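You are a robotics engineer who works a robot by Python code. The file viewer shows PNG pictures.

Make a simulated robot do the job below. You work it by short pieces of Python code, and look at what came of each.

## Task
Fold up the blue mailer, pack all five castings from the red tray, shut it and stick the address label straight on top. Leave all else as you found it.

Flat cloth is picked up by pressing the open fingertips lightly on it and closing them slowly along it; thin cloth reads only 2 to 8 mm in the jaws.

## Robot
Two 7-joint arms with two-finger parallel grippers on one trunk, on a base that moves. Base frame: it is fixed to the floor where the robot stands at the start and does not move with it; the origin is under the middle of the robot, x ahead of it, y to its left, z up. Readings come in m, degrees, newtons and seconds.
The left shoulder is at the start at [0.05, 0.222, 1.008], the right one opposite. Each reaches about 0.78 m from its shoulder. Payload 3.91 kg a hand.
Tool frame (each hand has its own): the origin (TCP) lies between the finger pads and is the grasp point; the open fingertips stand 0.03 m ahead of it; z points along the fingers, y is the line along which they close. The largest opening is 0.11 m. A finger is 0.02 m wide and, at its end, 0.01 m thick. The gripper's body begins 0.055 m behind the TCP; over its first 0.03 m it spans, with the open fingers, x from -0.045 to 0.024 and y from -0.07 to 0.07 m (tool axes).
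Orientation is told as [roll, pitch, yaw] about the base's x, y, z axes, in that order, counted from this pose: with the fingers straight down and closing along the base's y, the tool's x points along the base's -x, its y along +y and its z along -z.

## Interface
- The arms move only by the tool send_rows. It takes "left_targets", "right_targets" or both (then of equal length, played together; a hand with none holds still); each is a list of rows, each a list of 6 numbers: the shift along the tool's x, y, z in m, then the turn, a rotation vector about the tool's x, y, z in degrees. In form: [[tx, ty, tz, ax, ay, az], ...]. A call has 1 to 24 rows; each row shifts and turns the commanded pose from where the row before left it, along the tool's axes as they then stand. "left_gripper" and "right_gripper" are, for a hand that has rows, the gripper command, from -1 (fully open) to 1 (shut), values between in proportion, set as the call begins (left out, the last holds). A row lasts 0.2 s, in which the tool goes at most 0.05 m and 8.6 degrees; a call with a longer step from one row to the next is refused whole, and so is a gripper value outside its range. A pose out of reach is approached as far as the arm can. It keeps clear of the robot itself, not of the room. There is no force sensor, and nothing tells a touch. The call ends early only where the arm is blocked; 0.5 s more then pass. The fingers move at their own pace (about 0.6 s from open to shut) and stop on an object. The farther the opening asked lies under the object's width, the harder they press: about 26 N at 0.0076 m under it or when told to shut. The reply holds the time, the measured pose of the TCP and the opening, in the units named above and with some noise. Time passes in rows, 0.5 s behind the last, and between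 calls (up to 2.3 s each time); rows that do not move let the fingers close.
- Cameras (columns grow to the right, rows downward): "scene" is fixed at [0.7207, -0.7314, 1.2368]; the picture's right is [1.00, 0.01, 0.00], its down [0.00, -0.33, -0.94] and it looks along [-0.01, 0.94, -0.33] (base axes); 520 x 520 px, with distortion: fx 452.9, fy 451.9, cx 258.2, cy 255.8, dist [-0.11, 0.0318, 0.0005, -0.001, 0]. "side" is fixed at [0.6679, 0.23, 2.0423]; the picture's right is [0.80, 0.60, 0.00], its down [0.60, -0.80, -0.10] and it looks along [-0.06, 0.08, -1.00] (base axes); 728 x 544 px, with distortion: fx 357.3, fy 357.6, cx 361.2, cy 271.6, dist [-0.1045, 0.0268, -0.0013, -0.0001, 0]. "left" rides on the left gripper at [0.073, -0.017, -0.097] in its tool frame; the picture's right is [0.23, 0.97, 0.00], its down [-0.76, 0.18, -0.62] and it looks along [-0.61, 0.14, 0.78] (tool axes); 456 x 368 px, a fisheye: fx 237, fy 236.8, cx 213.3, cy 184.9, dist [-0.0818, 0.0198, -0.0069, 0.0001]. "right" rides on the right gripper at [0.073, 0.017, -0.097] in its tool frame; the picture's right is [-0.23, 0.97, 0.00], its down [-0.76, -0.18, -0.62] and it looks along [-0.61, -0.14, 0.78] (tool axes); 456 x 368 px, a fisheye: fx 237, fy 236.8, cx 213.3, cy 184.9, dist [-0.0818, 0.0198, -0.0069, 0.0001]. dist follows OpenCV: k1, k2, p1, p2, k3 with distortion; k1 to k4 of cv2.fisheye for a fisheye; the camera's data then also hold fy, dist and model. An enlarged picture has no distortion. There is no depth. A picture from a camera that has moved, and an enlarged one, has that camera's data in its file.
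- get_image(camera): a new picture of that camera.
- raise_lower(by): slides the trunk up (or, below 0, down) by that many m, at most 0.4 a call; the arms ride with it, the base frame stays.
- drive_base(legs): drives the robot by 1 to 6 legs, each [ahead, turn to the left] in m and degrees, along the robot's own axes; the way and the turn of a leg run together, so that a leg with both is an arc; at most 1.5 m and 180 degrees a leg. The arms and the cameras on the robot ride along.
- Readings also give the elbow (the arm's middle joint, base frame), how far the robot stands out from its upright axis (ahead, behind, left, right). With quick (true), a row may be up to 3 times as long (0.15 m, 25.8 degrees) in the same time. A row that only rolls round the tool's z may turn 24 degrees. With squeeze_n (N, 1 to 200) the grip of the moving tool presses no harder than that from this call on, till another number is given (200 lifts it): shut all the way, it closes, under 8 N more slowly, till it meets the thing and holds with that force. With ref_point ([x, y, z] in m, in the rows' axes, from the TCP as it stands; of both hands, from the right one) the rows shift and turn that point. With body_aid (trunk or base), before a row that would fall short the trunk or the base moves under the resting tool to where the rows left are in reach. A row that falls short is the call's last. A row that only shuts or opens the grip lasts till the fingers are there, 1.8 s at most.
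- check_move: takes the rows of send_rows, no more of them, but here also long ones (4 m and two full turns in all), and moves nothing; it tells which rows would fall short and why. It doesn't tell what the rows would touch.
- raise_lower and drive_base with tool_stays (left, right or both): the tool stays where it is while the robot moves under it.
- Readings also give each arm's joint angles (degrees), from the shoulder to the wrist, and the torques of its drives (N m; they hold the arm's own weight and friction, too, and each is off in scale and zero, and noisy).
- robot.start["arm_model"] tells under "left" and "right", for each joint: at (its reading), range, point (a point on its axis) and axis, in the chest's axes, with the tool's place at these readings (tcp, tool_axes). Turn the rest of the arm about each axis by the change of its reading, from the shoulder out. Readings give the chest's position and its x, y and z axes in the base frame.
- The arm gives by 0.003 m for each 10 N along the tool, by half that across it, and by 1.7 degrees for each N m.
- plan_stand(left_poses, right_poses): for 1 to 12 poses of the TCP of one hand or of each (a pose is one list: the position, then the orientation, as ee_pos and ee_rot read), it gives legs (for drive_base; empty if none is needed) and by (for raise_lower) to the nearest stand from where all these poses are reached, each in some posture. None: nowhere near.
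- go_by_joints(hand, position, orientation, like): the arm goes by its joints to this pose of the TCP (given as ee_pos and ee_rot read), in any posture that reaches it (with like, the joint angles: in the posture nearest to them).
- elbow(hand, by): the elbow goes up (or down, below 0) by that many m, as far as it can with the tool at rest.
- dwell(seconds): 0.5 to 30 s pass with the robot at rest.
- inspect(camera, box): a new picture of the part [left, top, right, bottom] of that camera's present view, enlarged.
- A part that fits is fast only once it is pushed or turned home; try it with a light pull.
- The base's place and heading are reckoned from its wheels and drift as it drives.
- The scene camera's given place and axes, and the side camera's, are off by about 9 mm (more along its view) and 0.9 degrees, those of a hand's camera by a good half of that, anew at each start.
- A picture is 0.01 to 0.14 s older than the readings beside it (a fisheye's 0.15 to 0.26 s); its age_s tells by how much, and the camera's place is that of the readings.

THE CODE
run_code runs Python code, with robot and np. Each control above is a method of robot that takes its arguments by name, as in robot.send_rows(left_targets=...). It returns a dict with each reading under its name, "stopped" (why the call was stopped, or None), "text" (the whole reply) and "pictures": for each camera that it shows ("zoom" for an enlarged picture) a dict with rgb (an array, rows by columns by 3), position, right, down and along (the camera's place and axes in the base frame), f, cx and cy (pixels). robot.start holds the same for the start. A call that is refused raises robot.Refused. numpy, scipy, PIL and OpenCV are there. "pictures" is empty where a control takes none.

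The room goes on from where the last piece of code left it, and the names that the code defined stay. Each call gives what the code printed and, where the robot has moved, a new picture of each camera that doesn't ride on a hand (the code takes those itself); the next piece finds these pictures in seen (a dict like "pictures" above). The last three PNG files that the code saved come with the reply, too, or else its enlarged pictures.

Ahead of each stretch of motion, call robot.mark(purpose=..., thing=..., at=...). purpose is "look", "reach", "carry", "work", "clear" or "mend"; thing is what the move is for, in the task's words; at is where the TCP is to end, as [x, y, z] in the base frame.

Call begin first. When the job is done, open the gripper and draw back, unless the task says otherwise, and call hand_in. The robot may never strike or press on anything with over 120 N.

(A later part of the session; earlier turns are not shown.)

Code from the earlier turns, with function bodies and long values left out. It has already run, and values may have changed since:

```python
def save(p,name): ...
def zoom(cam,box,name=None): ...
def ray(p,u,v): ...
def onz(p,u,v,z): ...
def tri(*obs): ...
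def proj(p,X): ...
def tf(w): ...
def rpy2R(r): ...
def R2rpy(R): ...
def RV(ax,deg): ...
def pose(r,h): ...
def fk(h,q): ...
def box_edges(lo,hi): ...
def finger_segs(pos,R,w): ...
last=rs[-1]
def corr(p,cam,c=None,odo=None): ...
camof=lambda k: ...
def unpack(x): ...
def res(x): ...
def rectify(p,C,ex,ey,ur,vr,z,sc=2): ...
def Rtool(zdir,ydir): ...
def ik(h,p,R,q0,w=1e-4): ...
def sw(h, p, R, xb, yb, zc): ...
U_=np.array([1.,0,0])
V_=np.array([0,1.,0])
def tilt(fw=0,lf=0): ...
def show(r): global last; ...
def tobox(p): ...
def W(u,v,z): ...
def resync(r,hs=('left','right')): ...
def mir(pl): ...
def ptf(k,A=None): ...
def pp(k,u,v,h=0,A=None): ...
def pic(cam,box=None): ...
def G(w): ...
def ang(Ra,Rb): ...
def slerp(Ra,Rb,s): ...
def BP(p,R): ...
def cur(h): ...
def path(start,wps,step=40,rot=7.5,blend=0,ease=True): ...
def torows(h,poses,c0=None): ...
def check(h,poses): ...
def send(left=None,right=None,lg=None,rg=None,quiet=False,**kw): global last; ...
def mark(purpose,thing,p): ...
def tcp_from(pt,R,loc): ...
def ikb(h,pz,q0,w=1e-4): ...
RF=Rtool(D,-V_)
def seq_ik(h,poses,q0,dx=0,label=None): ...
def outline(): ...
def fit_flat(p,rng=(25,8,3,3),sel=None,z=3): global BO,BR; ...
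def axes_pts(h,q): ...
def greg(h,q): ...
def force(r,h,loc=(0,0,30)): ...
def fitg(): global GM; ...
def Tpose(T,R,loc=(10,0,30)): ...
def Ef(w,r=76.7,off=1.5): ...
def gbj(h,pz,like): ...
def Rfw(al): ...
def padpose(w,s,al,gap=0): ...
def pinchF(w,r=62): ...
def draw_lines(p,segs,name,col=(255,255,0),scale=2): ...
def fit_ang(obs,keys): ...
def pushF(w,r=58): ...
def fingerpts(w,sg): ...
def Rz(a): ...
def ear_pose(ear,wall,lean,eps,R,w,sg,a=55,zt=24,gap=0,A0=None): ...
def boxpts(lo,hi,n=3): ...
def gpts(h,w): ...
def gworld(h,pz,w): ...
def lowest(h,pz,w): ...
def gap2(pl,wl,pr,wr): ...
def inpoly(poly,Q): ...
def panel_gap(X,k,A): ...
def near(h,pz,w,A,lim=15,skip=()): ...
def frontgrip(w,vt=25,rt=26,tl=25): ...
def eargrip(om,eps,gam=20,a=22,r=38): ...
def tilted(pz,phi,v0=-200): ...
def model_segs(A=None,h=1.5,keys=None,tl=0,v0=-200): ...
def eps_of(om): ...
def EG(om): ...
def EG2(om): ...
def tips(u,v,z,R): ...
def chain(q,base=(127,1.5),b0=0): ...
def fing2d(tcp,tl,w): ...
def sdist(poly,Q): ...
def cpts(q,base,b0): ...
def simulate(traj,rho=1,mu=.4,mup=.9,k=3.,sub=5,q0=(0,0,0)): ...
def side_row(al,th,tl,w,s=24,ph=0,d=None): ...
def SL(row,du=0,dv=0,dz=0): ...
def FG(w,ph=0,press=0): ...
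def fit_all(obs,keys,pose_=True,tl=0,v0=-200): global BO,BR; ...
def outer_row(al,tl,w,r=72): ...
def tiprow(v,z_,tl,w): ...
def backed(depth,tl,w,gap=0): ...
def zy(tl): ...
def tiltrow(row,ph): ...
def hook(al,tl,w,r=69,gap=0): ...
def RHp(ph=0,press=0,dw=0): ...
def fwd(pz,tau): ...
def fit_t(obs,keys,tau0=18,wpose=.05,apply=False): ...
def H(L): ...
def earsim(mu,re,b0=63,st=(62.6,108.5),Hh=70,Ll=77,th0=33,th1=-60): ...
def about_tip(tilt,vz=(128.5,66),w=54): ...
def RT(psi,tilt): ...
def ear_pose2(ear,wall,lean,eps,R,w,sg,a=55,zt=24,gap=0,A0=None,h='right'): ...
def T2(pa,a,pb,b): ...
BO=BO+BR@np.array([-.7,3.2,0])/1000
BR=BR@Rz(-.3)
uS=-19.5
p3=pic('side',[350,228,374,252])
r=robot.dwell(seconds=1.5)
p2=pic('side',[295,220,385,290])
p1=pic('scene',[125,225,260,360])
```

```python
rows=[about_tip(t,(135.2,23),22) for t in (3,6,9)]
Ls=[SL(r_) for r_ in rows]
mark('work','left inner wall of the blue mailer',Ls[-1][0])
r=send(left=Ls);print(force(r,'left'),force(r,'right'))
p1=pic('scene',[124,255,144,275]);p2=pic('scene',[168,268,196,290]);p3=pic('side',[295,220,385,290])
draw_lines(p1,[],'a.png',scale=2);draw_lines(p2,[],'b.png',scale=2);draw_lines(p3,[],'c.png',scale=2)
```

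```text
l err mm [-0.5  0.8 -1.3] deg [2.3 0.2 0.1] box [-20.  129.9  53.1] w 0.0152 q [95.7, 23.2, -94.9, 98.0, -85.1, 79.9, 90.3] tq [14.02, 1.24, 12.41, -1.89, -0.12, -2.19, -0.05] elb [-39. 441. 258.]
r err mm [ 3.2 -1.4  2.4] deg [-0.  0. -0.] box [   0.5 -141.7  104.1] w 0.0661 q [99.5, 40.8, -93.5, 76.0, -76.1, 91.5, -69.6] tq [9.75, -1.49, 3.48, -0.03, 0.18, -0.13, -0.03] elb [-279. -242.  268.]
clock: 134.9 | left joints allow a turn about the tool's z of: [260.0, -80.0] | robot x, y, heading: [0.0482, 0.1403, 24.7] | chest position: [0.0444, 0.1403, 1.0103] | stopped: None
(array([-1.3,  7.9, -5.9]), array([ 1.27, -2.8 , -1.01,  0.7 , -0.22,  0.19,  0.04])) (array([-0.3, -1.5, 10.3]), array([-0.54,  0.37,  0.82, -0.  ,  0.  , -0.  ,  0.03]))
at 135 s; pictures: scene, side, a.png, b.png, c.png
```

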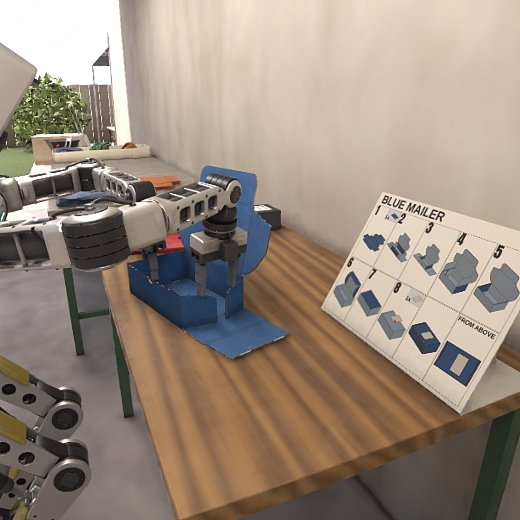

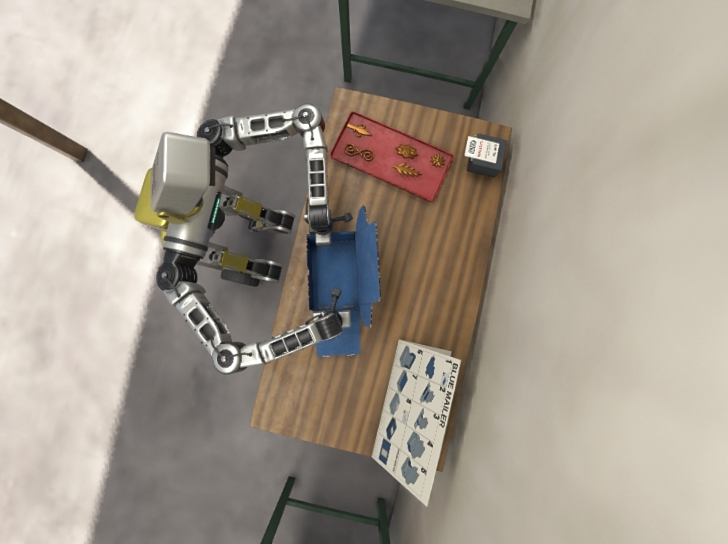

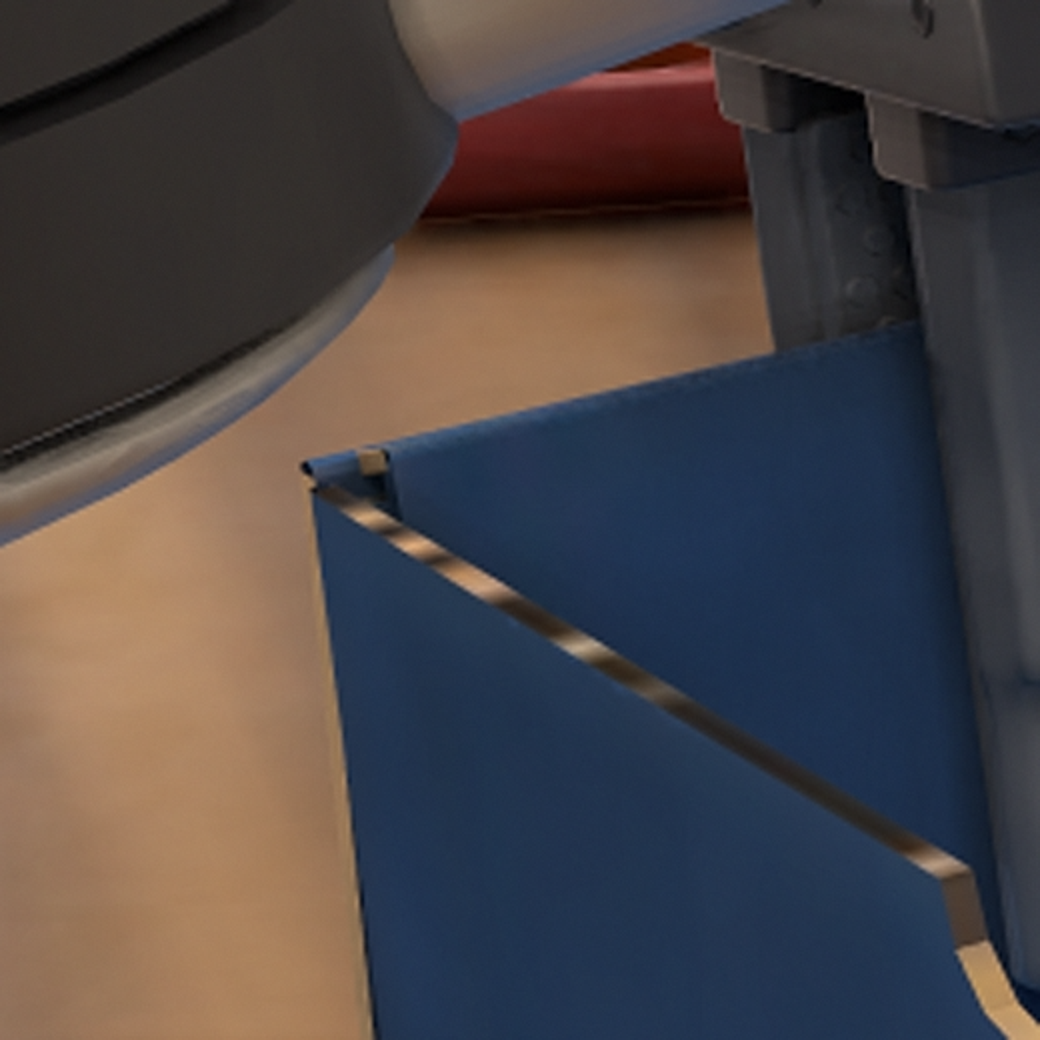

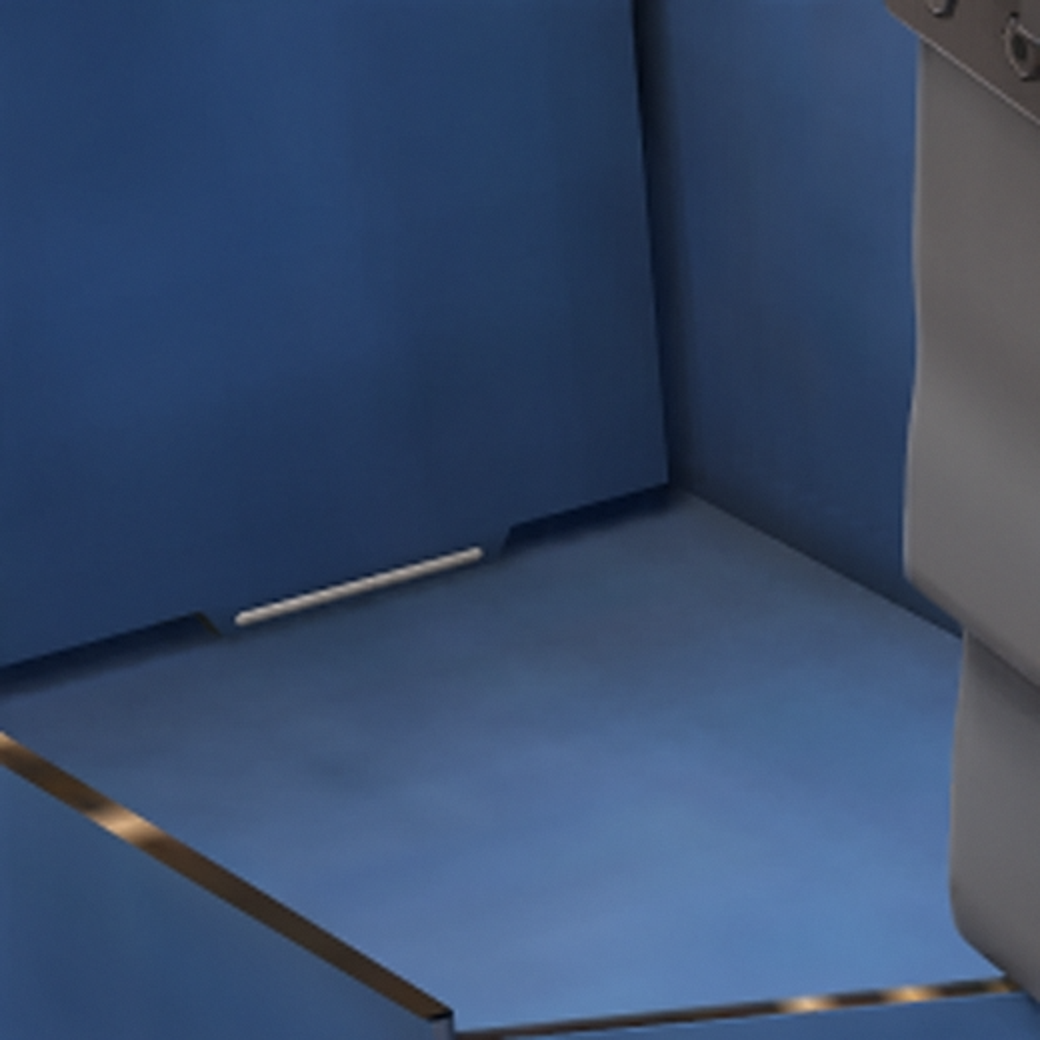

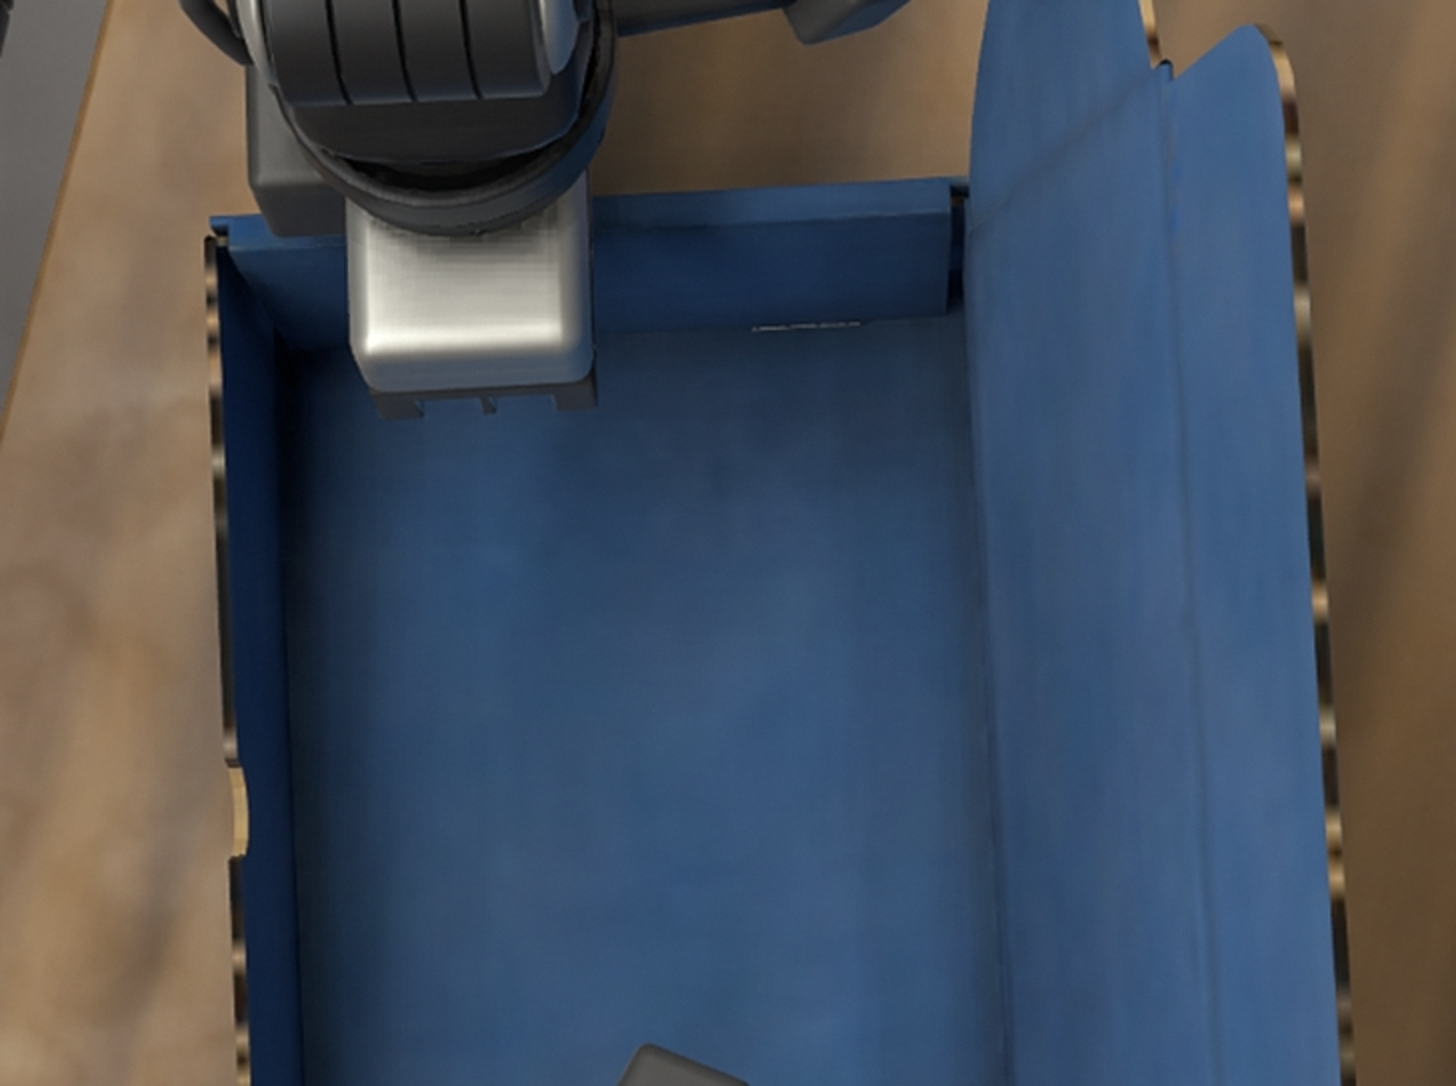

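```python
RU=lambda t:RV(U_,-t)@RF
mark('work','left inner wall of the blue mailer',tips(uS,128,12,RF)[0])
r=send(left=[tips(uS,126,23.5,RU(7)),tips(uS,126.3,22,RU(3)),tips(uS,126.8,16,RU(0)),tips(uS,127,12,RU(0))],lg=G(20));print(force(r,'left'))
r=send(left=[tips(uS,128,12.5,RU(0)),tips(uS,128.5,12.5,RU(.5))],lg=1);print(force(r,'left'),force(r,'right'));print(r['text'])
p1=pic('scene',[124,255,144,275]);p2=pic('scene',[168,268,196,290]);p3=pic('side',[295,220,385,290])
draw_lines(p1,[],'a.png',scale=1);draw_lines(p2,[],'b.png',scale=2);draw_lines(p3,[],'c.png',scale=2)
```

```text
l err mm [-2.  -0.6 -0.1] deg [-0.   0.2  0.1] box [-21.5 126.4  41.9] w 0.0199 q [95.9, 18.3, -97.1, 93.4, -84.5, 84.4, 90.3] tq [11.58, 1.84, 8.01, -1.05, -0.08, -0.24, 0.05] elb [-38. 414. 258.]
r err mm [ 3.2 -1.4  2.4] deg [-0.  0. -0.] box [   0.5 -141.7  104.1] w 0.0661 q [99.5, 40.8, -93.6, 75.9, -76.1, 91.5, -69.6] tq [9.66, -1.51, 3.41, -0.16, 0.2, -0.03, -0.06] elb [-279. -242.  268.]
clock: 136.2 | left joints allow a turn about the tool's z of: [260.0, -80.0] | robot x, y, heading: [0.0482, 0.1403, 24.7] | chest position: [0.0443, 0.1402, 1.0104] | stopped: None
(array([-0.5,  0.7,  1.1]), array([ 0.69, -1.54, -0.73,  0.24, -0.1 ,  0.09, -0.05]))
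l err mm [ 0.6 -0.4  0.3] deg [0.2 0.1 0.1] box [-18.9 128.3  42.8] w 0.0087 q [96.0, 18.8, -97.0, 93.8, -84.5, 84.4, 90.2] tq [12.44, 0.87, 9.17, -2.53, -0.11, -0.54, 0.01] elb [-40. 416. 257.]
r err mm [ 2.9 -1.3  2.4] deg [ 0.1 -0.  -0. ] box [   0.3 -141.7  104.1] w 0.0662 q [99.5, 40.8, -93.6, 75.9, -76.1, 91.5, -69.6] tq [10.0, -1.25, 3.44, -0.05, 0.04, -0.15, -0.01] elb [-279. -242.  268.]
clock: 136.8 | left joints allow a turn about the tool's z of: [260.0, -80.0] | robot x, y, heading: [0.0482, 0.1403, 24.7] | chest position: [0.0443, 0.1401, 1.0103] | stopped: None
(array([-0.9,  2.3, -1.1]), array([ 0.83, -0.89, -0.82,  1.53, -0.15,  0.03, -0.01])) (array([-0.6, -0.9, 10.1]), array([-0.61,  0.34,  0.9 , -0.18,  0.01,  0.  ,  0.01]))
clock: 136.8
left_ee_pos: [0.4283, 0.3454, 0.8233]
left_ee_rot: [0.3, -0.1, -139.6]
left_width: 0.0087
left_joint angles: [96.0, 18.8, -97.0, 93.8, -84.5, 84.4, 90.2]
left_joint torques: [12.44, 0.87, 9.17, -2.53, -0.11, -0.54, 0.01]
left_elbow: [0.2259, 0.5512, 1.0376]
right_ee_pos: [0.6177, 0.152, 0.8846]
right_ee_rot: [0.0, 8.1, -50.3]
right_width: 0.0662
right_joint angles: [99.5, 40.8, -93.6, 75.9, -76.1, 91.5, -69.6]
right_joint torques: [10.0, -1.25, 3.44, -0.05, 0.04, -0.15, -0.01]
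right_elbow: [0.4696, -0.1059, 1.0488]
left joints allow a turn about the tool's z of: [260.0, -80.0]
trunk travel left (down, up): [-0.25, 0.232]
robot x, y, heading: [0.0482, 0.1403, 24.7]
stands out: [0.588, 0.293, 0.358, 0.465]
chest position: [0.0443, 0.1401, 1.0103]
chest axes: [[0.9095, 0.4156, 0.0006], [-0.4156, 0.9095, 0.0], [-0.0006, -0.0002, 1.0]]
at 137 s; pictures: scene, side, a.png, b.png, c.png
```

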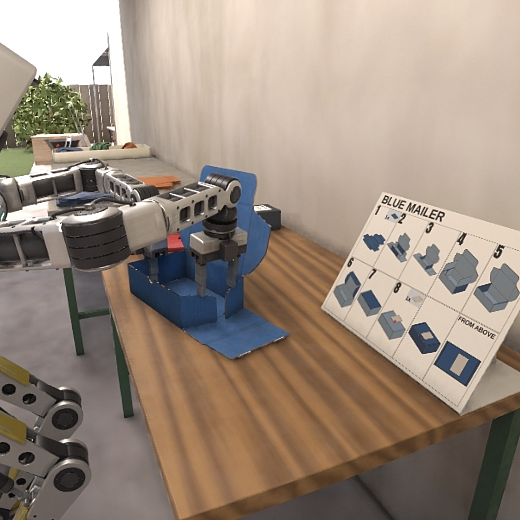

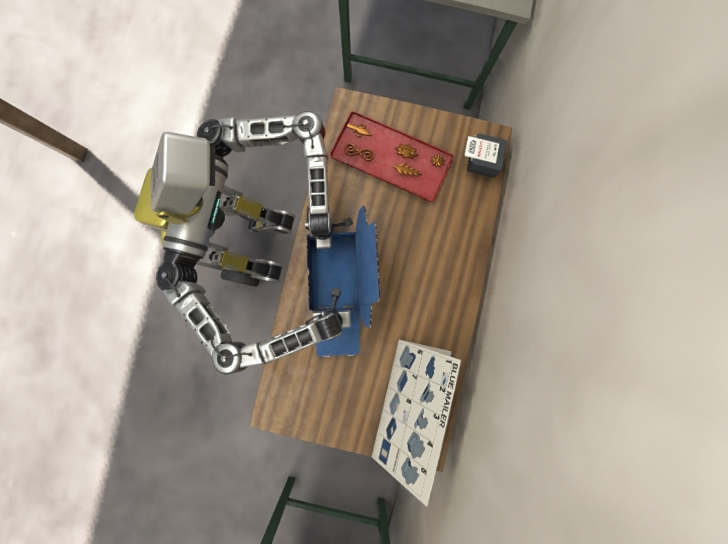

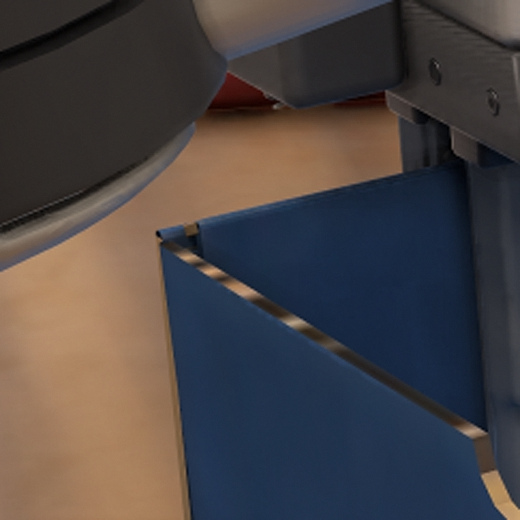

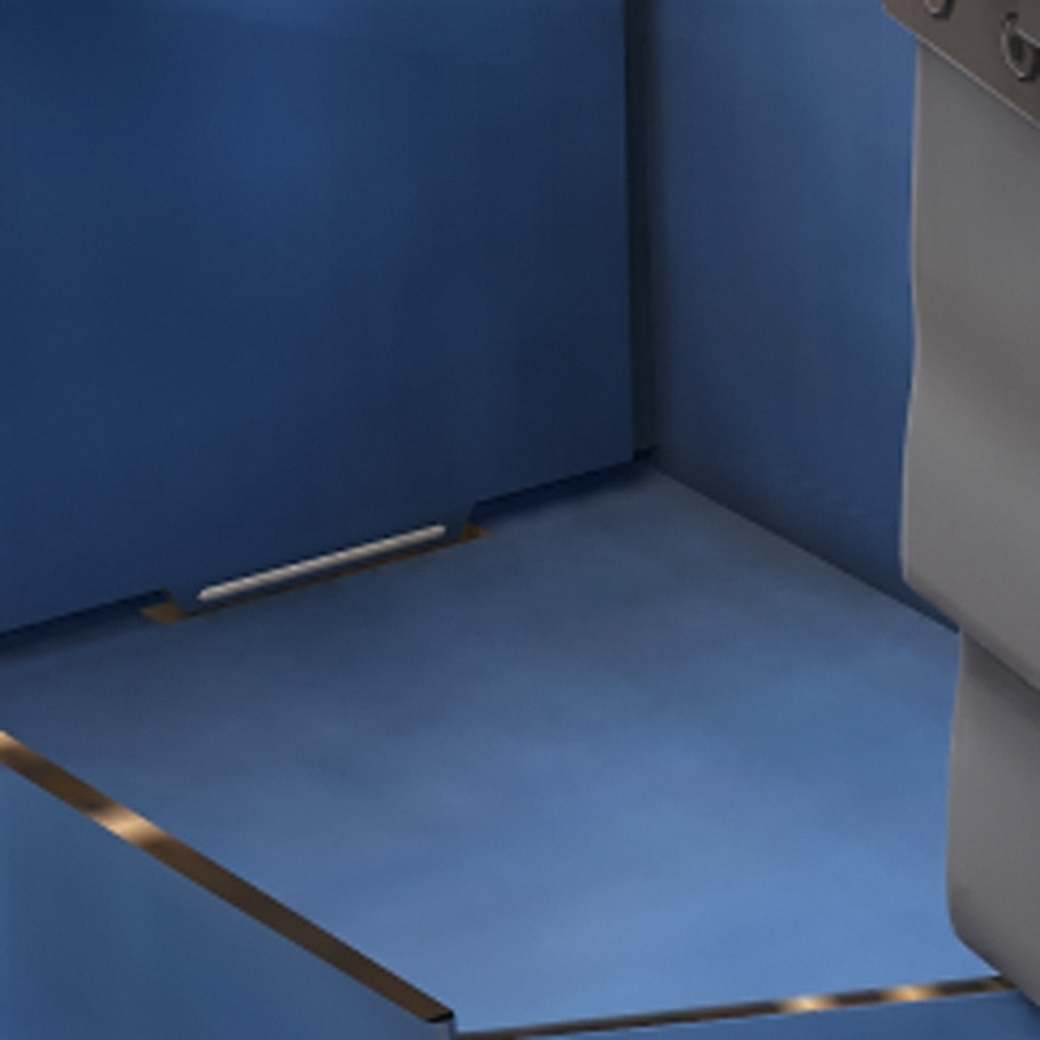

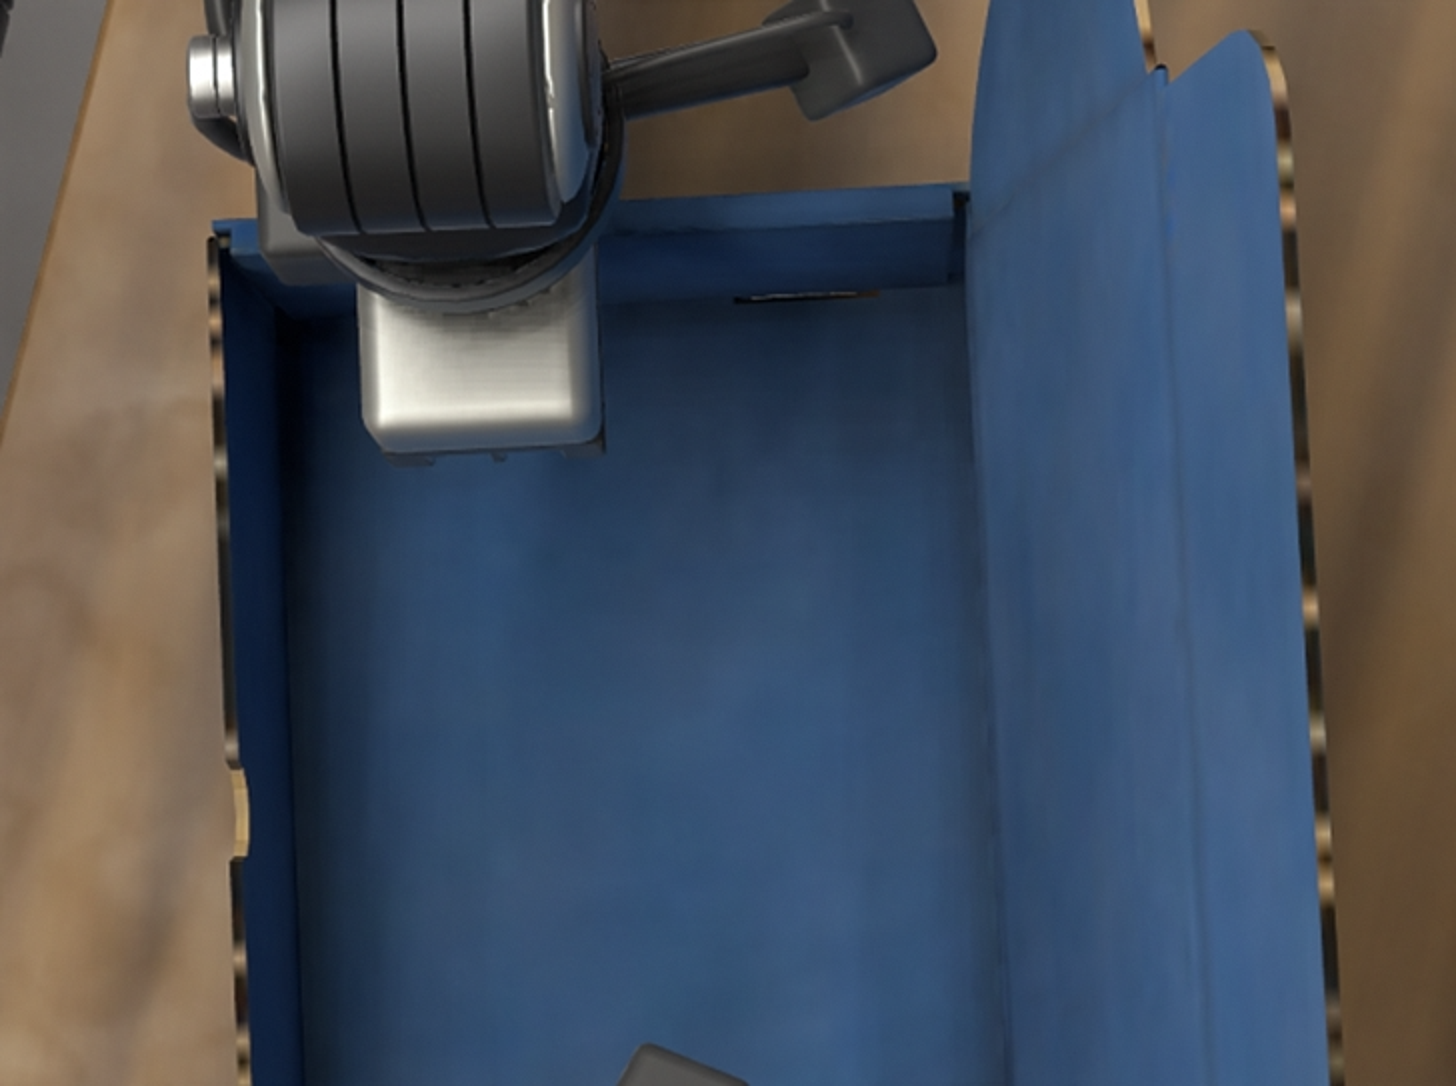

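```python
BO=BO+BR@np.array([0,4.0,0])/1000
RP=lambda pit,t=0:RV(V_,-pit)@RV(U_,-t)@RF
for pit in(14,18,22,26):
    pz=tips(2,124.3,12,RP(pit));Gw=gworld('left',pz,9)
    b=Gw['body'];b=b[abs(b[:,1]-124)<8];i=b[:,2].argmin()
    print(pit,np.round(b[i]),round(Gw['fing'][:,2].min(),1),np.round(pz[1][:,2],2))
p1=pic('scene',[135,225,195,285]);draw_lines(p1,[],'a.png',scale=2)
```

```text
14 [-27. 120.  79.] 9.6 [ 0.24  0.   -0.97]
18 [-32. 120.  77.] 8.9 [ 0.31  0.   -0.95]
22 [-36. 120.  74.] 8.3 [ 0.37  0.   -0.93]
26 [-40. 120.  71.] 7.6 [ 0.44  0.   -0.9 ]
at 137 s; pictures: a.png
```

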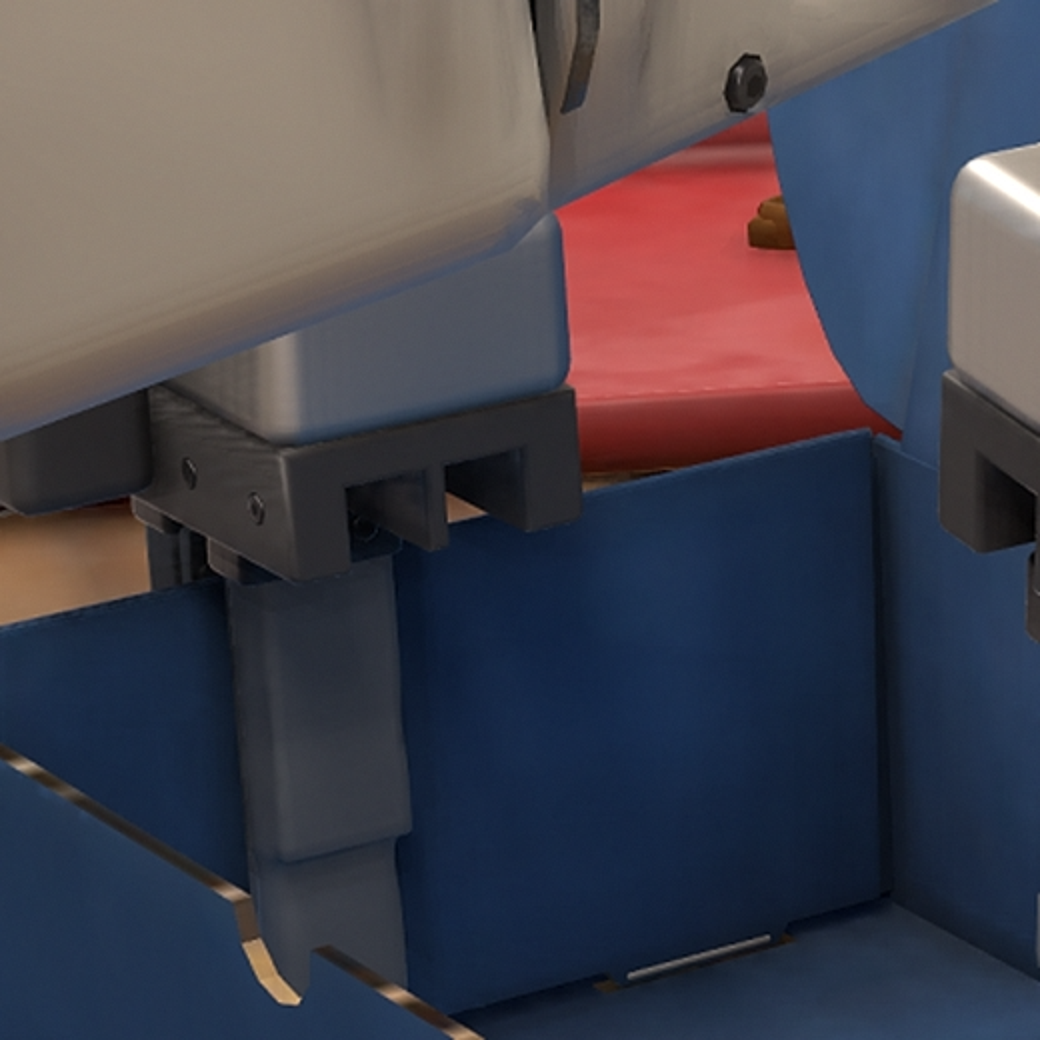

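```python
vS=124.4
Ls=[tips(-19.5,vS,12.5,RP(0)),tips(-13,vS,13,RP(6)),tips(-4,vS,14.5,RP(13.5)),tips(5,vS,15,RP(20)),tips(8,vS,12,RP(22)),tips(8,vS,6,RP(22)),tips(8,vS,1,RP(22))]
check('left',Ls)
mark('work','top of the left side wall of the blue mailer',Ls[-1][0])
r=send(left=Ls,lg=1,squeeze_n=5);print(force(r,'left'),force(r,'right'))
p1=pic('scene',[124,255,144,275]);p2=pic('scene',[168,268,196,290]);p3=pic('side',[295,220,385,290])
draw_lines(p1,[],'a.png',scale=1);draw_lines(p2,[],'b.png',scale=2);draw_lines(p3,[],'c.png',scale=2)
```

```text
check left every row is in reach
l err mm [-0.2 -0.7 10.8] deg [-0.2  0.9 -0.3] box [ -3.4 123.7  39.6] w 0.0099 q [99.9, 17.3, -103.4, 103.7, -104.1, 81.8, 103.7] tq [4.86, 1.35, 0.34, -2.18, -0.37, -0.93, 0.08] elb [-40. 406. 275.]
r err mm [ 2.8 -1.2  2.3] deg [-0.  -0.1 -0.1] box [   0.2 -145.6  104. ] w 0.0662 q [99.4, 40.7, -93.6, 75.8, -76.2, 91.4, -69.7] tq [10.21, -1.72, 3.83, 0.23, 0.5, 0.39, -0.01] elb [-279. -246.  268.]
clock: 138.6 | left joints allow a turn about the tool's z of: [280.0, -70.0] | robot x, y, heading: [0.0482, 0.1403, 24.7] | chest position: [0.0429, 0.1399, 1.0097] | stopped: None
(array([-8.1,  4.3, 23.3]), array([-0.78, -0.47,  0.73, -0.14, -0.06,  0.1 , -0.08])) (array([ 2.3, -2. ,  8.5]), array([-0.52,  0.72,  0.74,  0.12,  0.03, -0.03,  0.01]))
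at 139 s; pictures: scene, side, a.png, b.png, c.png
```

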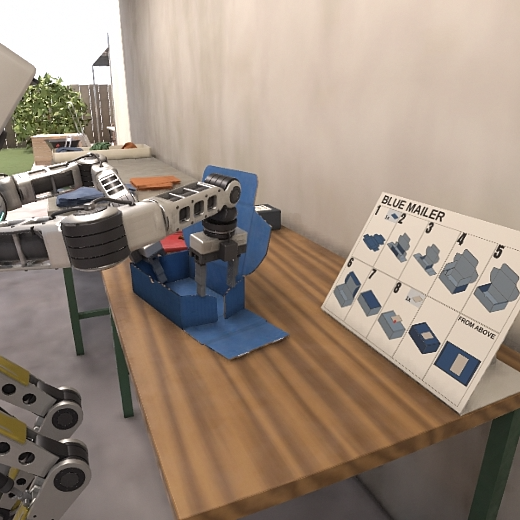

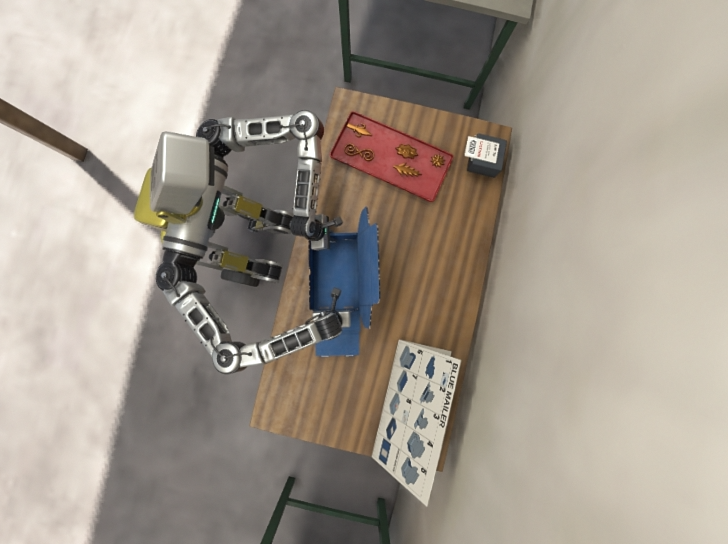

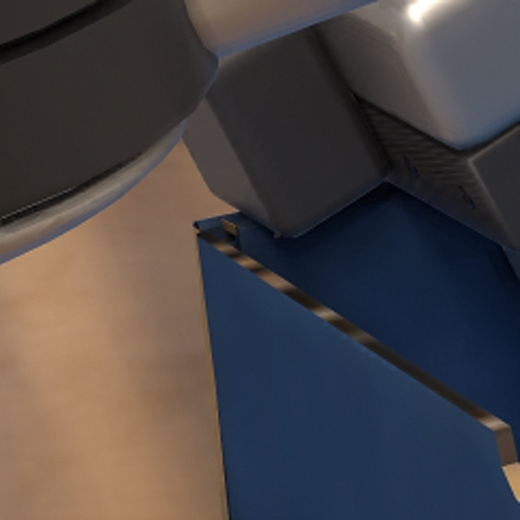

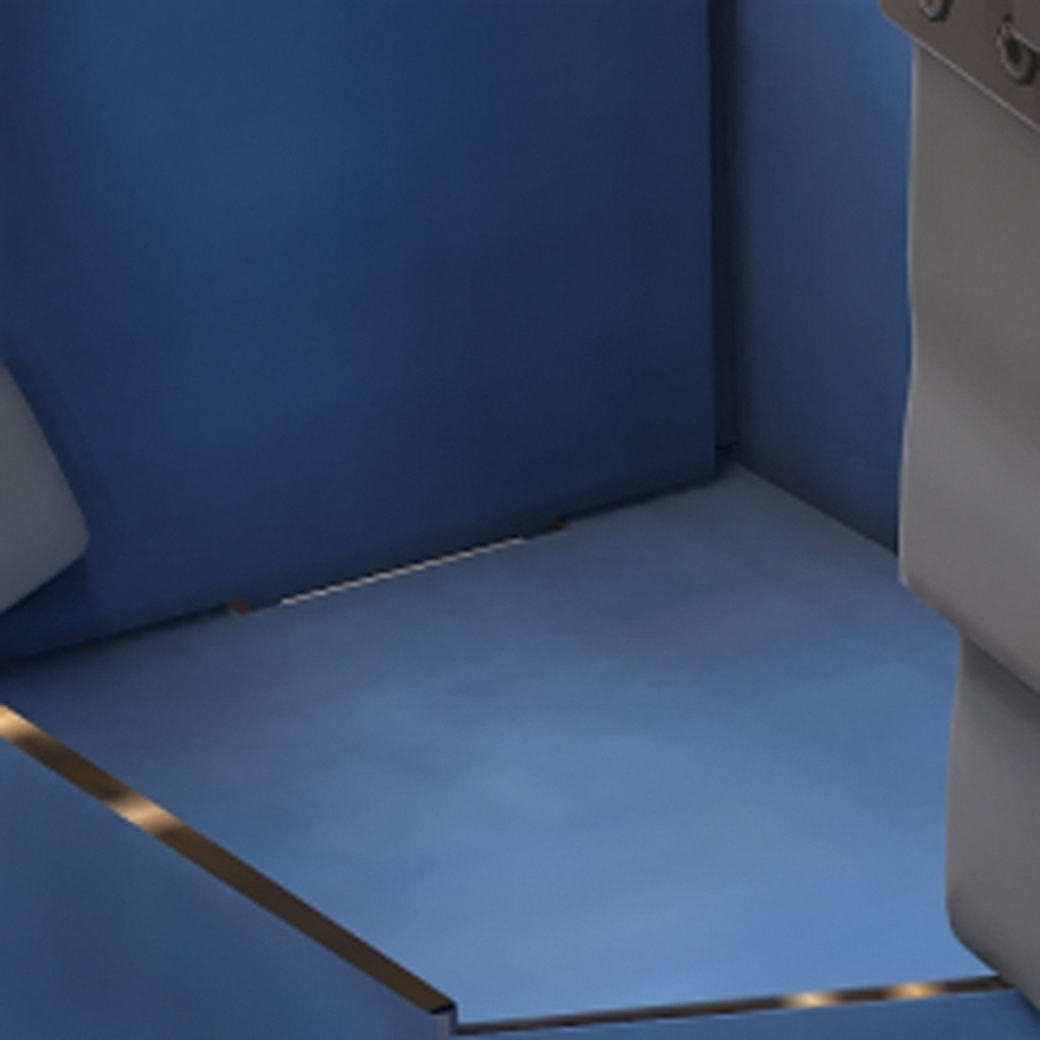

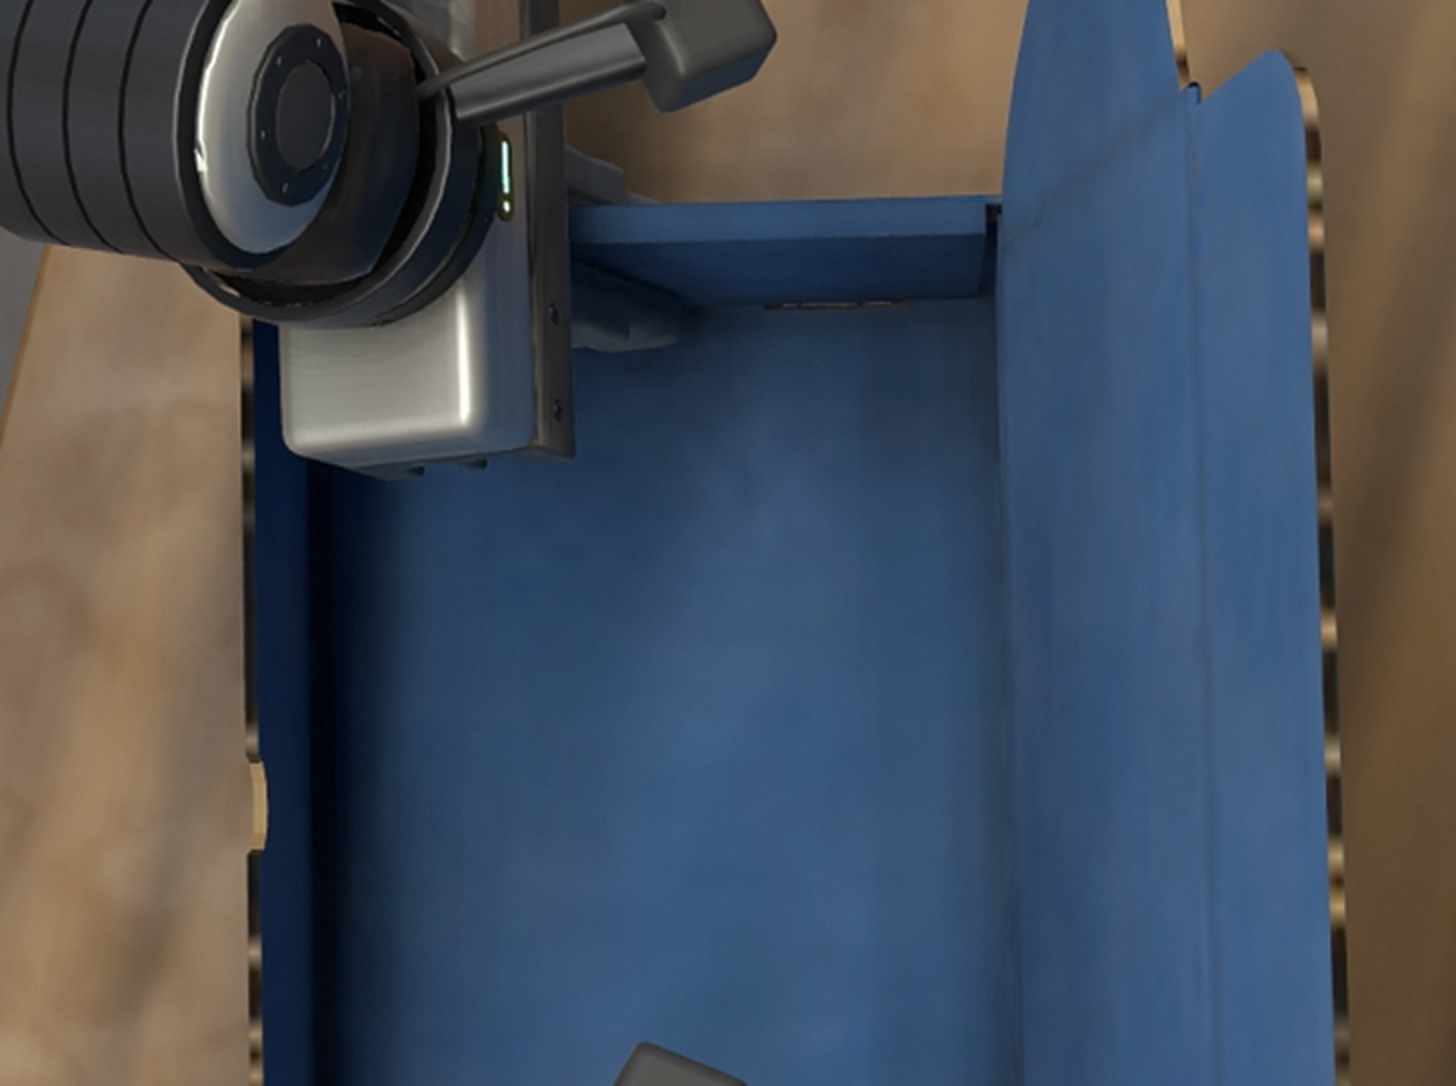

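```python
mark('clear','left side wall and right ears of the blue mailer',tips(8,124,20,RP(22))[0])
r=send(left=[tips(8,123.7,14,RP(22)),tips(8,123.7,20,RP(22))],lg=G(24),squeeze_n=200)
c0=cur('right')
Rs=path(c0,[(c0[0]+[2,-6,30],c0[1]),tips(-15,-215,125,RT(0,38))],step=40,rot=8,blend=.5)
r=send(right=Rs,rg=G(54))
p1=pic('scene',[125,225,300,380]);p2=pic('scene',[168,268,196,290]);p3=pic('side',[290,215,410,370])
draw_lines(p1,[],'a.png',scale=2);draw_lines(p2,[],'b.png',scale=2);draw_lines(p3,[],'c.png',scale=2)
```

```text
l err mm [-0.8 -0.5  1. ] deg [-0.4  0.1  0.1] box [ -4.  123.2  48.8] w 0.0239 q [102.3, 17.0, -104.1, 104.0, -102.6, 81.7, 104.6] tq [11.59, 1.07, 7.69, -1.7, -0.41, 0.1, 0.07] elb [-44. 403. 283.]
r err mm [ 2.9 -1.4  2.2] deg [ 0.   0.1 -0. ] box [   0.2 -145.8  103.9] w 0.0658 q [100.8, 40.7, -95.5, 75.8, -74.9, 90.9, -69.8] tq [9.7, -1.61, 3.66, -0.03, 0.18, -0.16, -0.03] elb [-276. -247.  270.]
clock: 139.4 | left joints allow a turn about the tool's z of: [270.0, -70.0] | robot x, y, heading: [0.0483, 0.1403, 24.7] | chest position: [0.0446, 0.1407, 1.0089] | stopped: None
l err mm [-0.6 -0.6  0.8] deg [-0.4  0.1  0.1] box [ -3.9 123.1  48.6] w 0.0239 q [102.3, 17.0, -104.2, 104.1, -102.7, 81.7, 104.6] tq [11.02, 1.45, 7.81, -2.28, -0.3, -0.01, 0.02] elb [-44. 403. 283.]
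r err mm [ 1.5 -1.  -0.1] deg [ 0.4 -0.1  0. ] box [ -13.5 -234.4  148.5] w 0.0539 q [95.7, 41.8, -85.2, 41.1, -55.2, 107.3, -97.6] tq [13.88, -0.94, 4.04, 0.63, 0.59, -0.07, 0.03] elb [-280. -249.  253.]
clock: 141.0 | right joints allow a turn about the tool's z of: [280.0, -70.0] | robot x, y, heading: [0.0482, 0.1403, 24.7] | chest position: [0.045, 0.1406, 1.009] | stopped: None
at 141 s; pictures: scene, side, a.png, b.png, c.png
```

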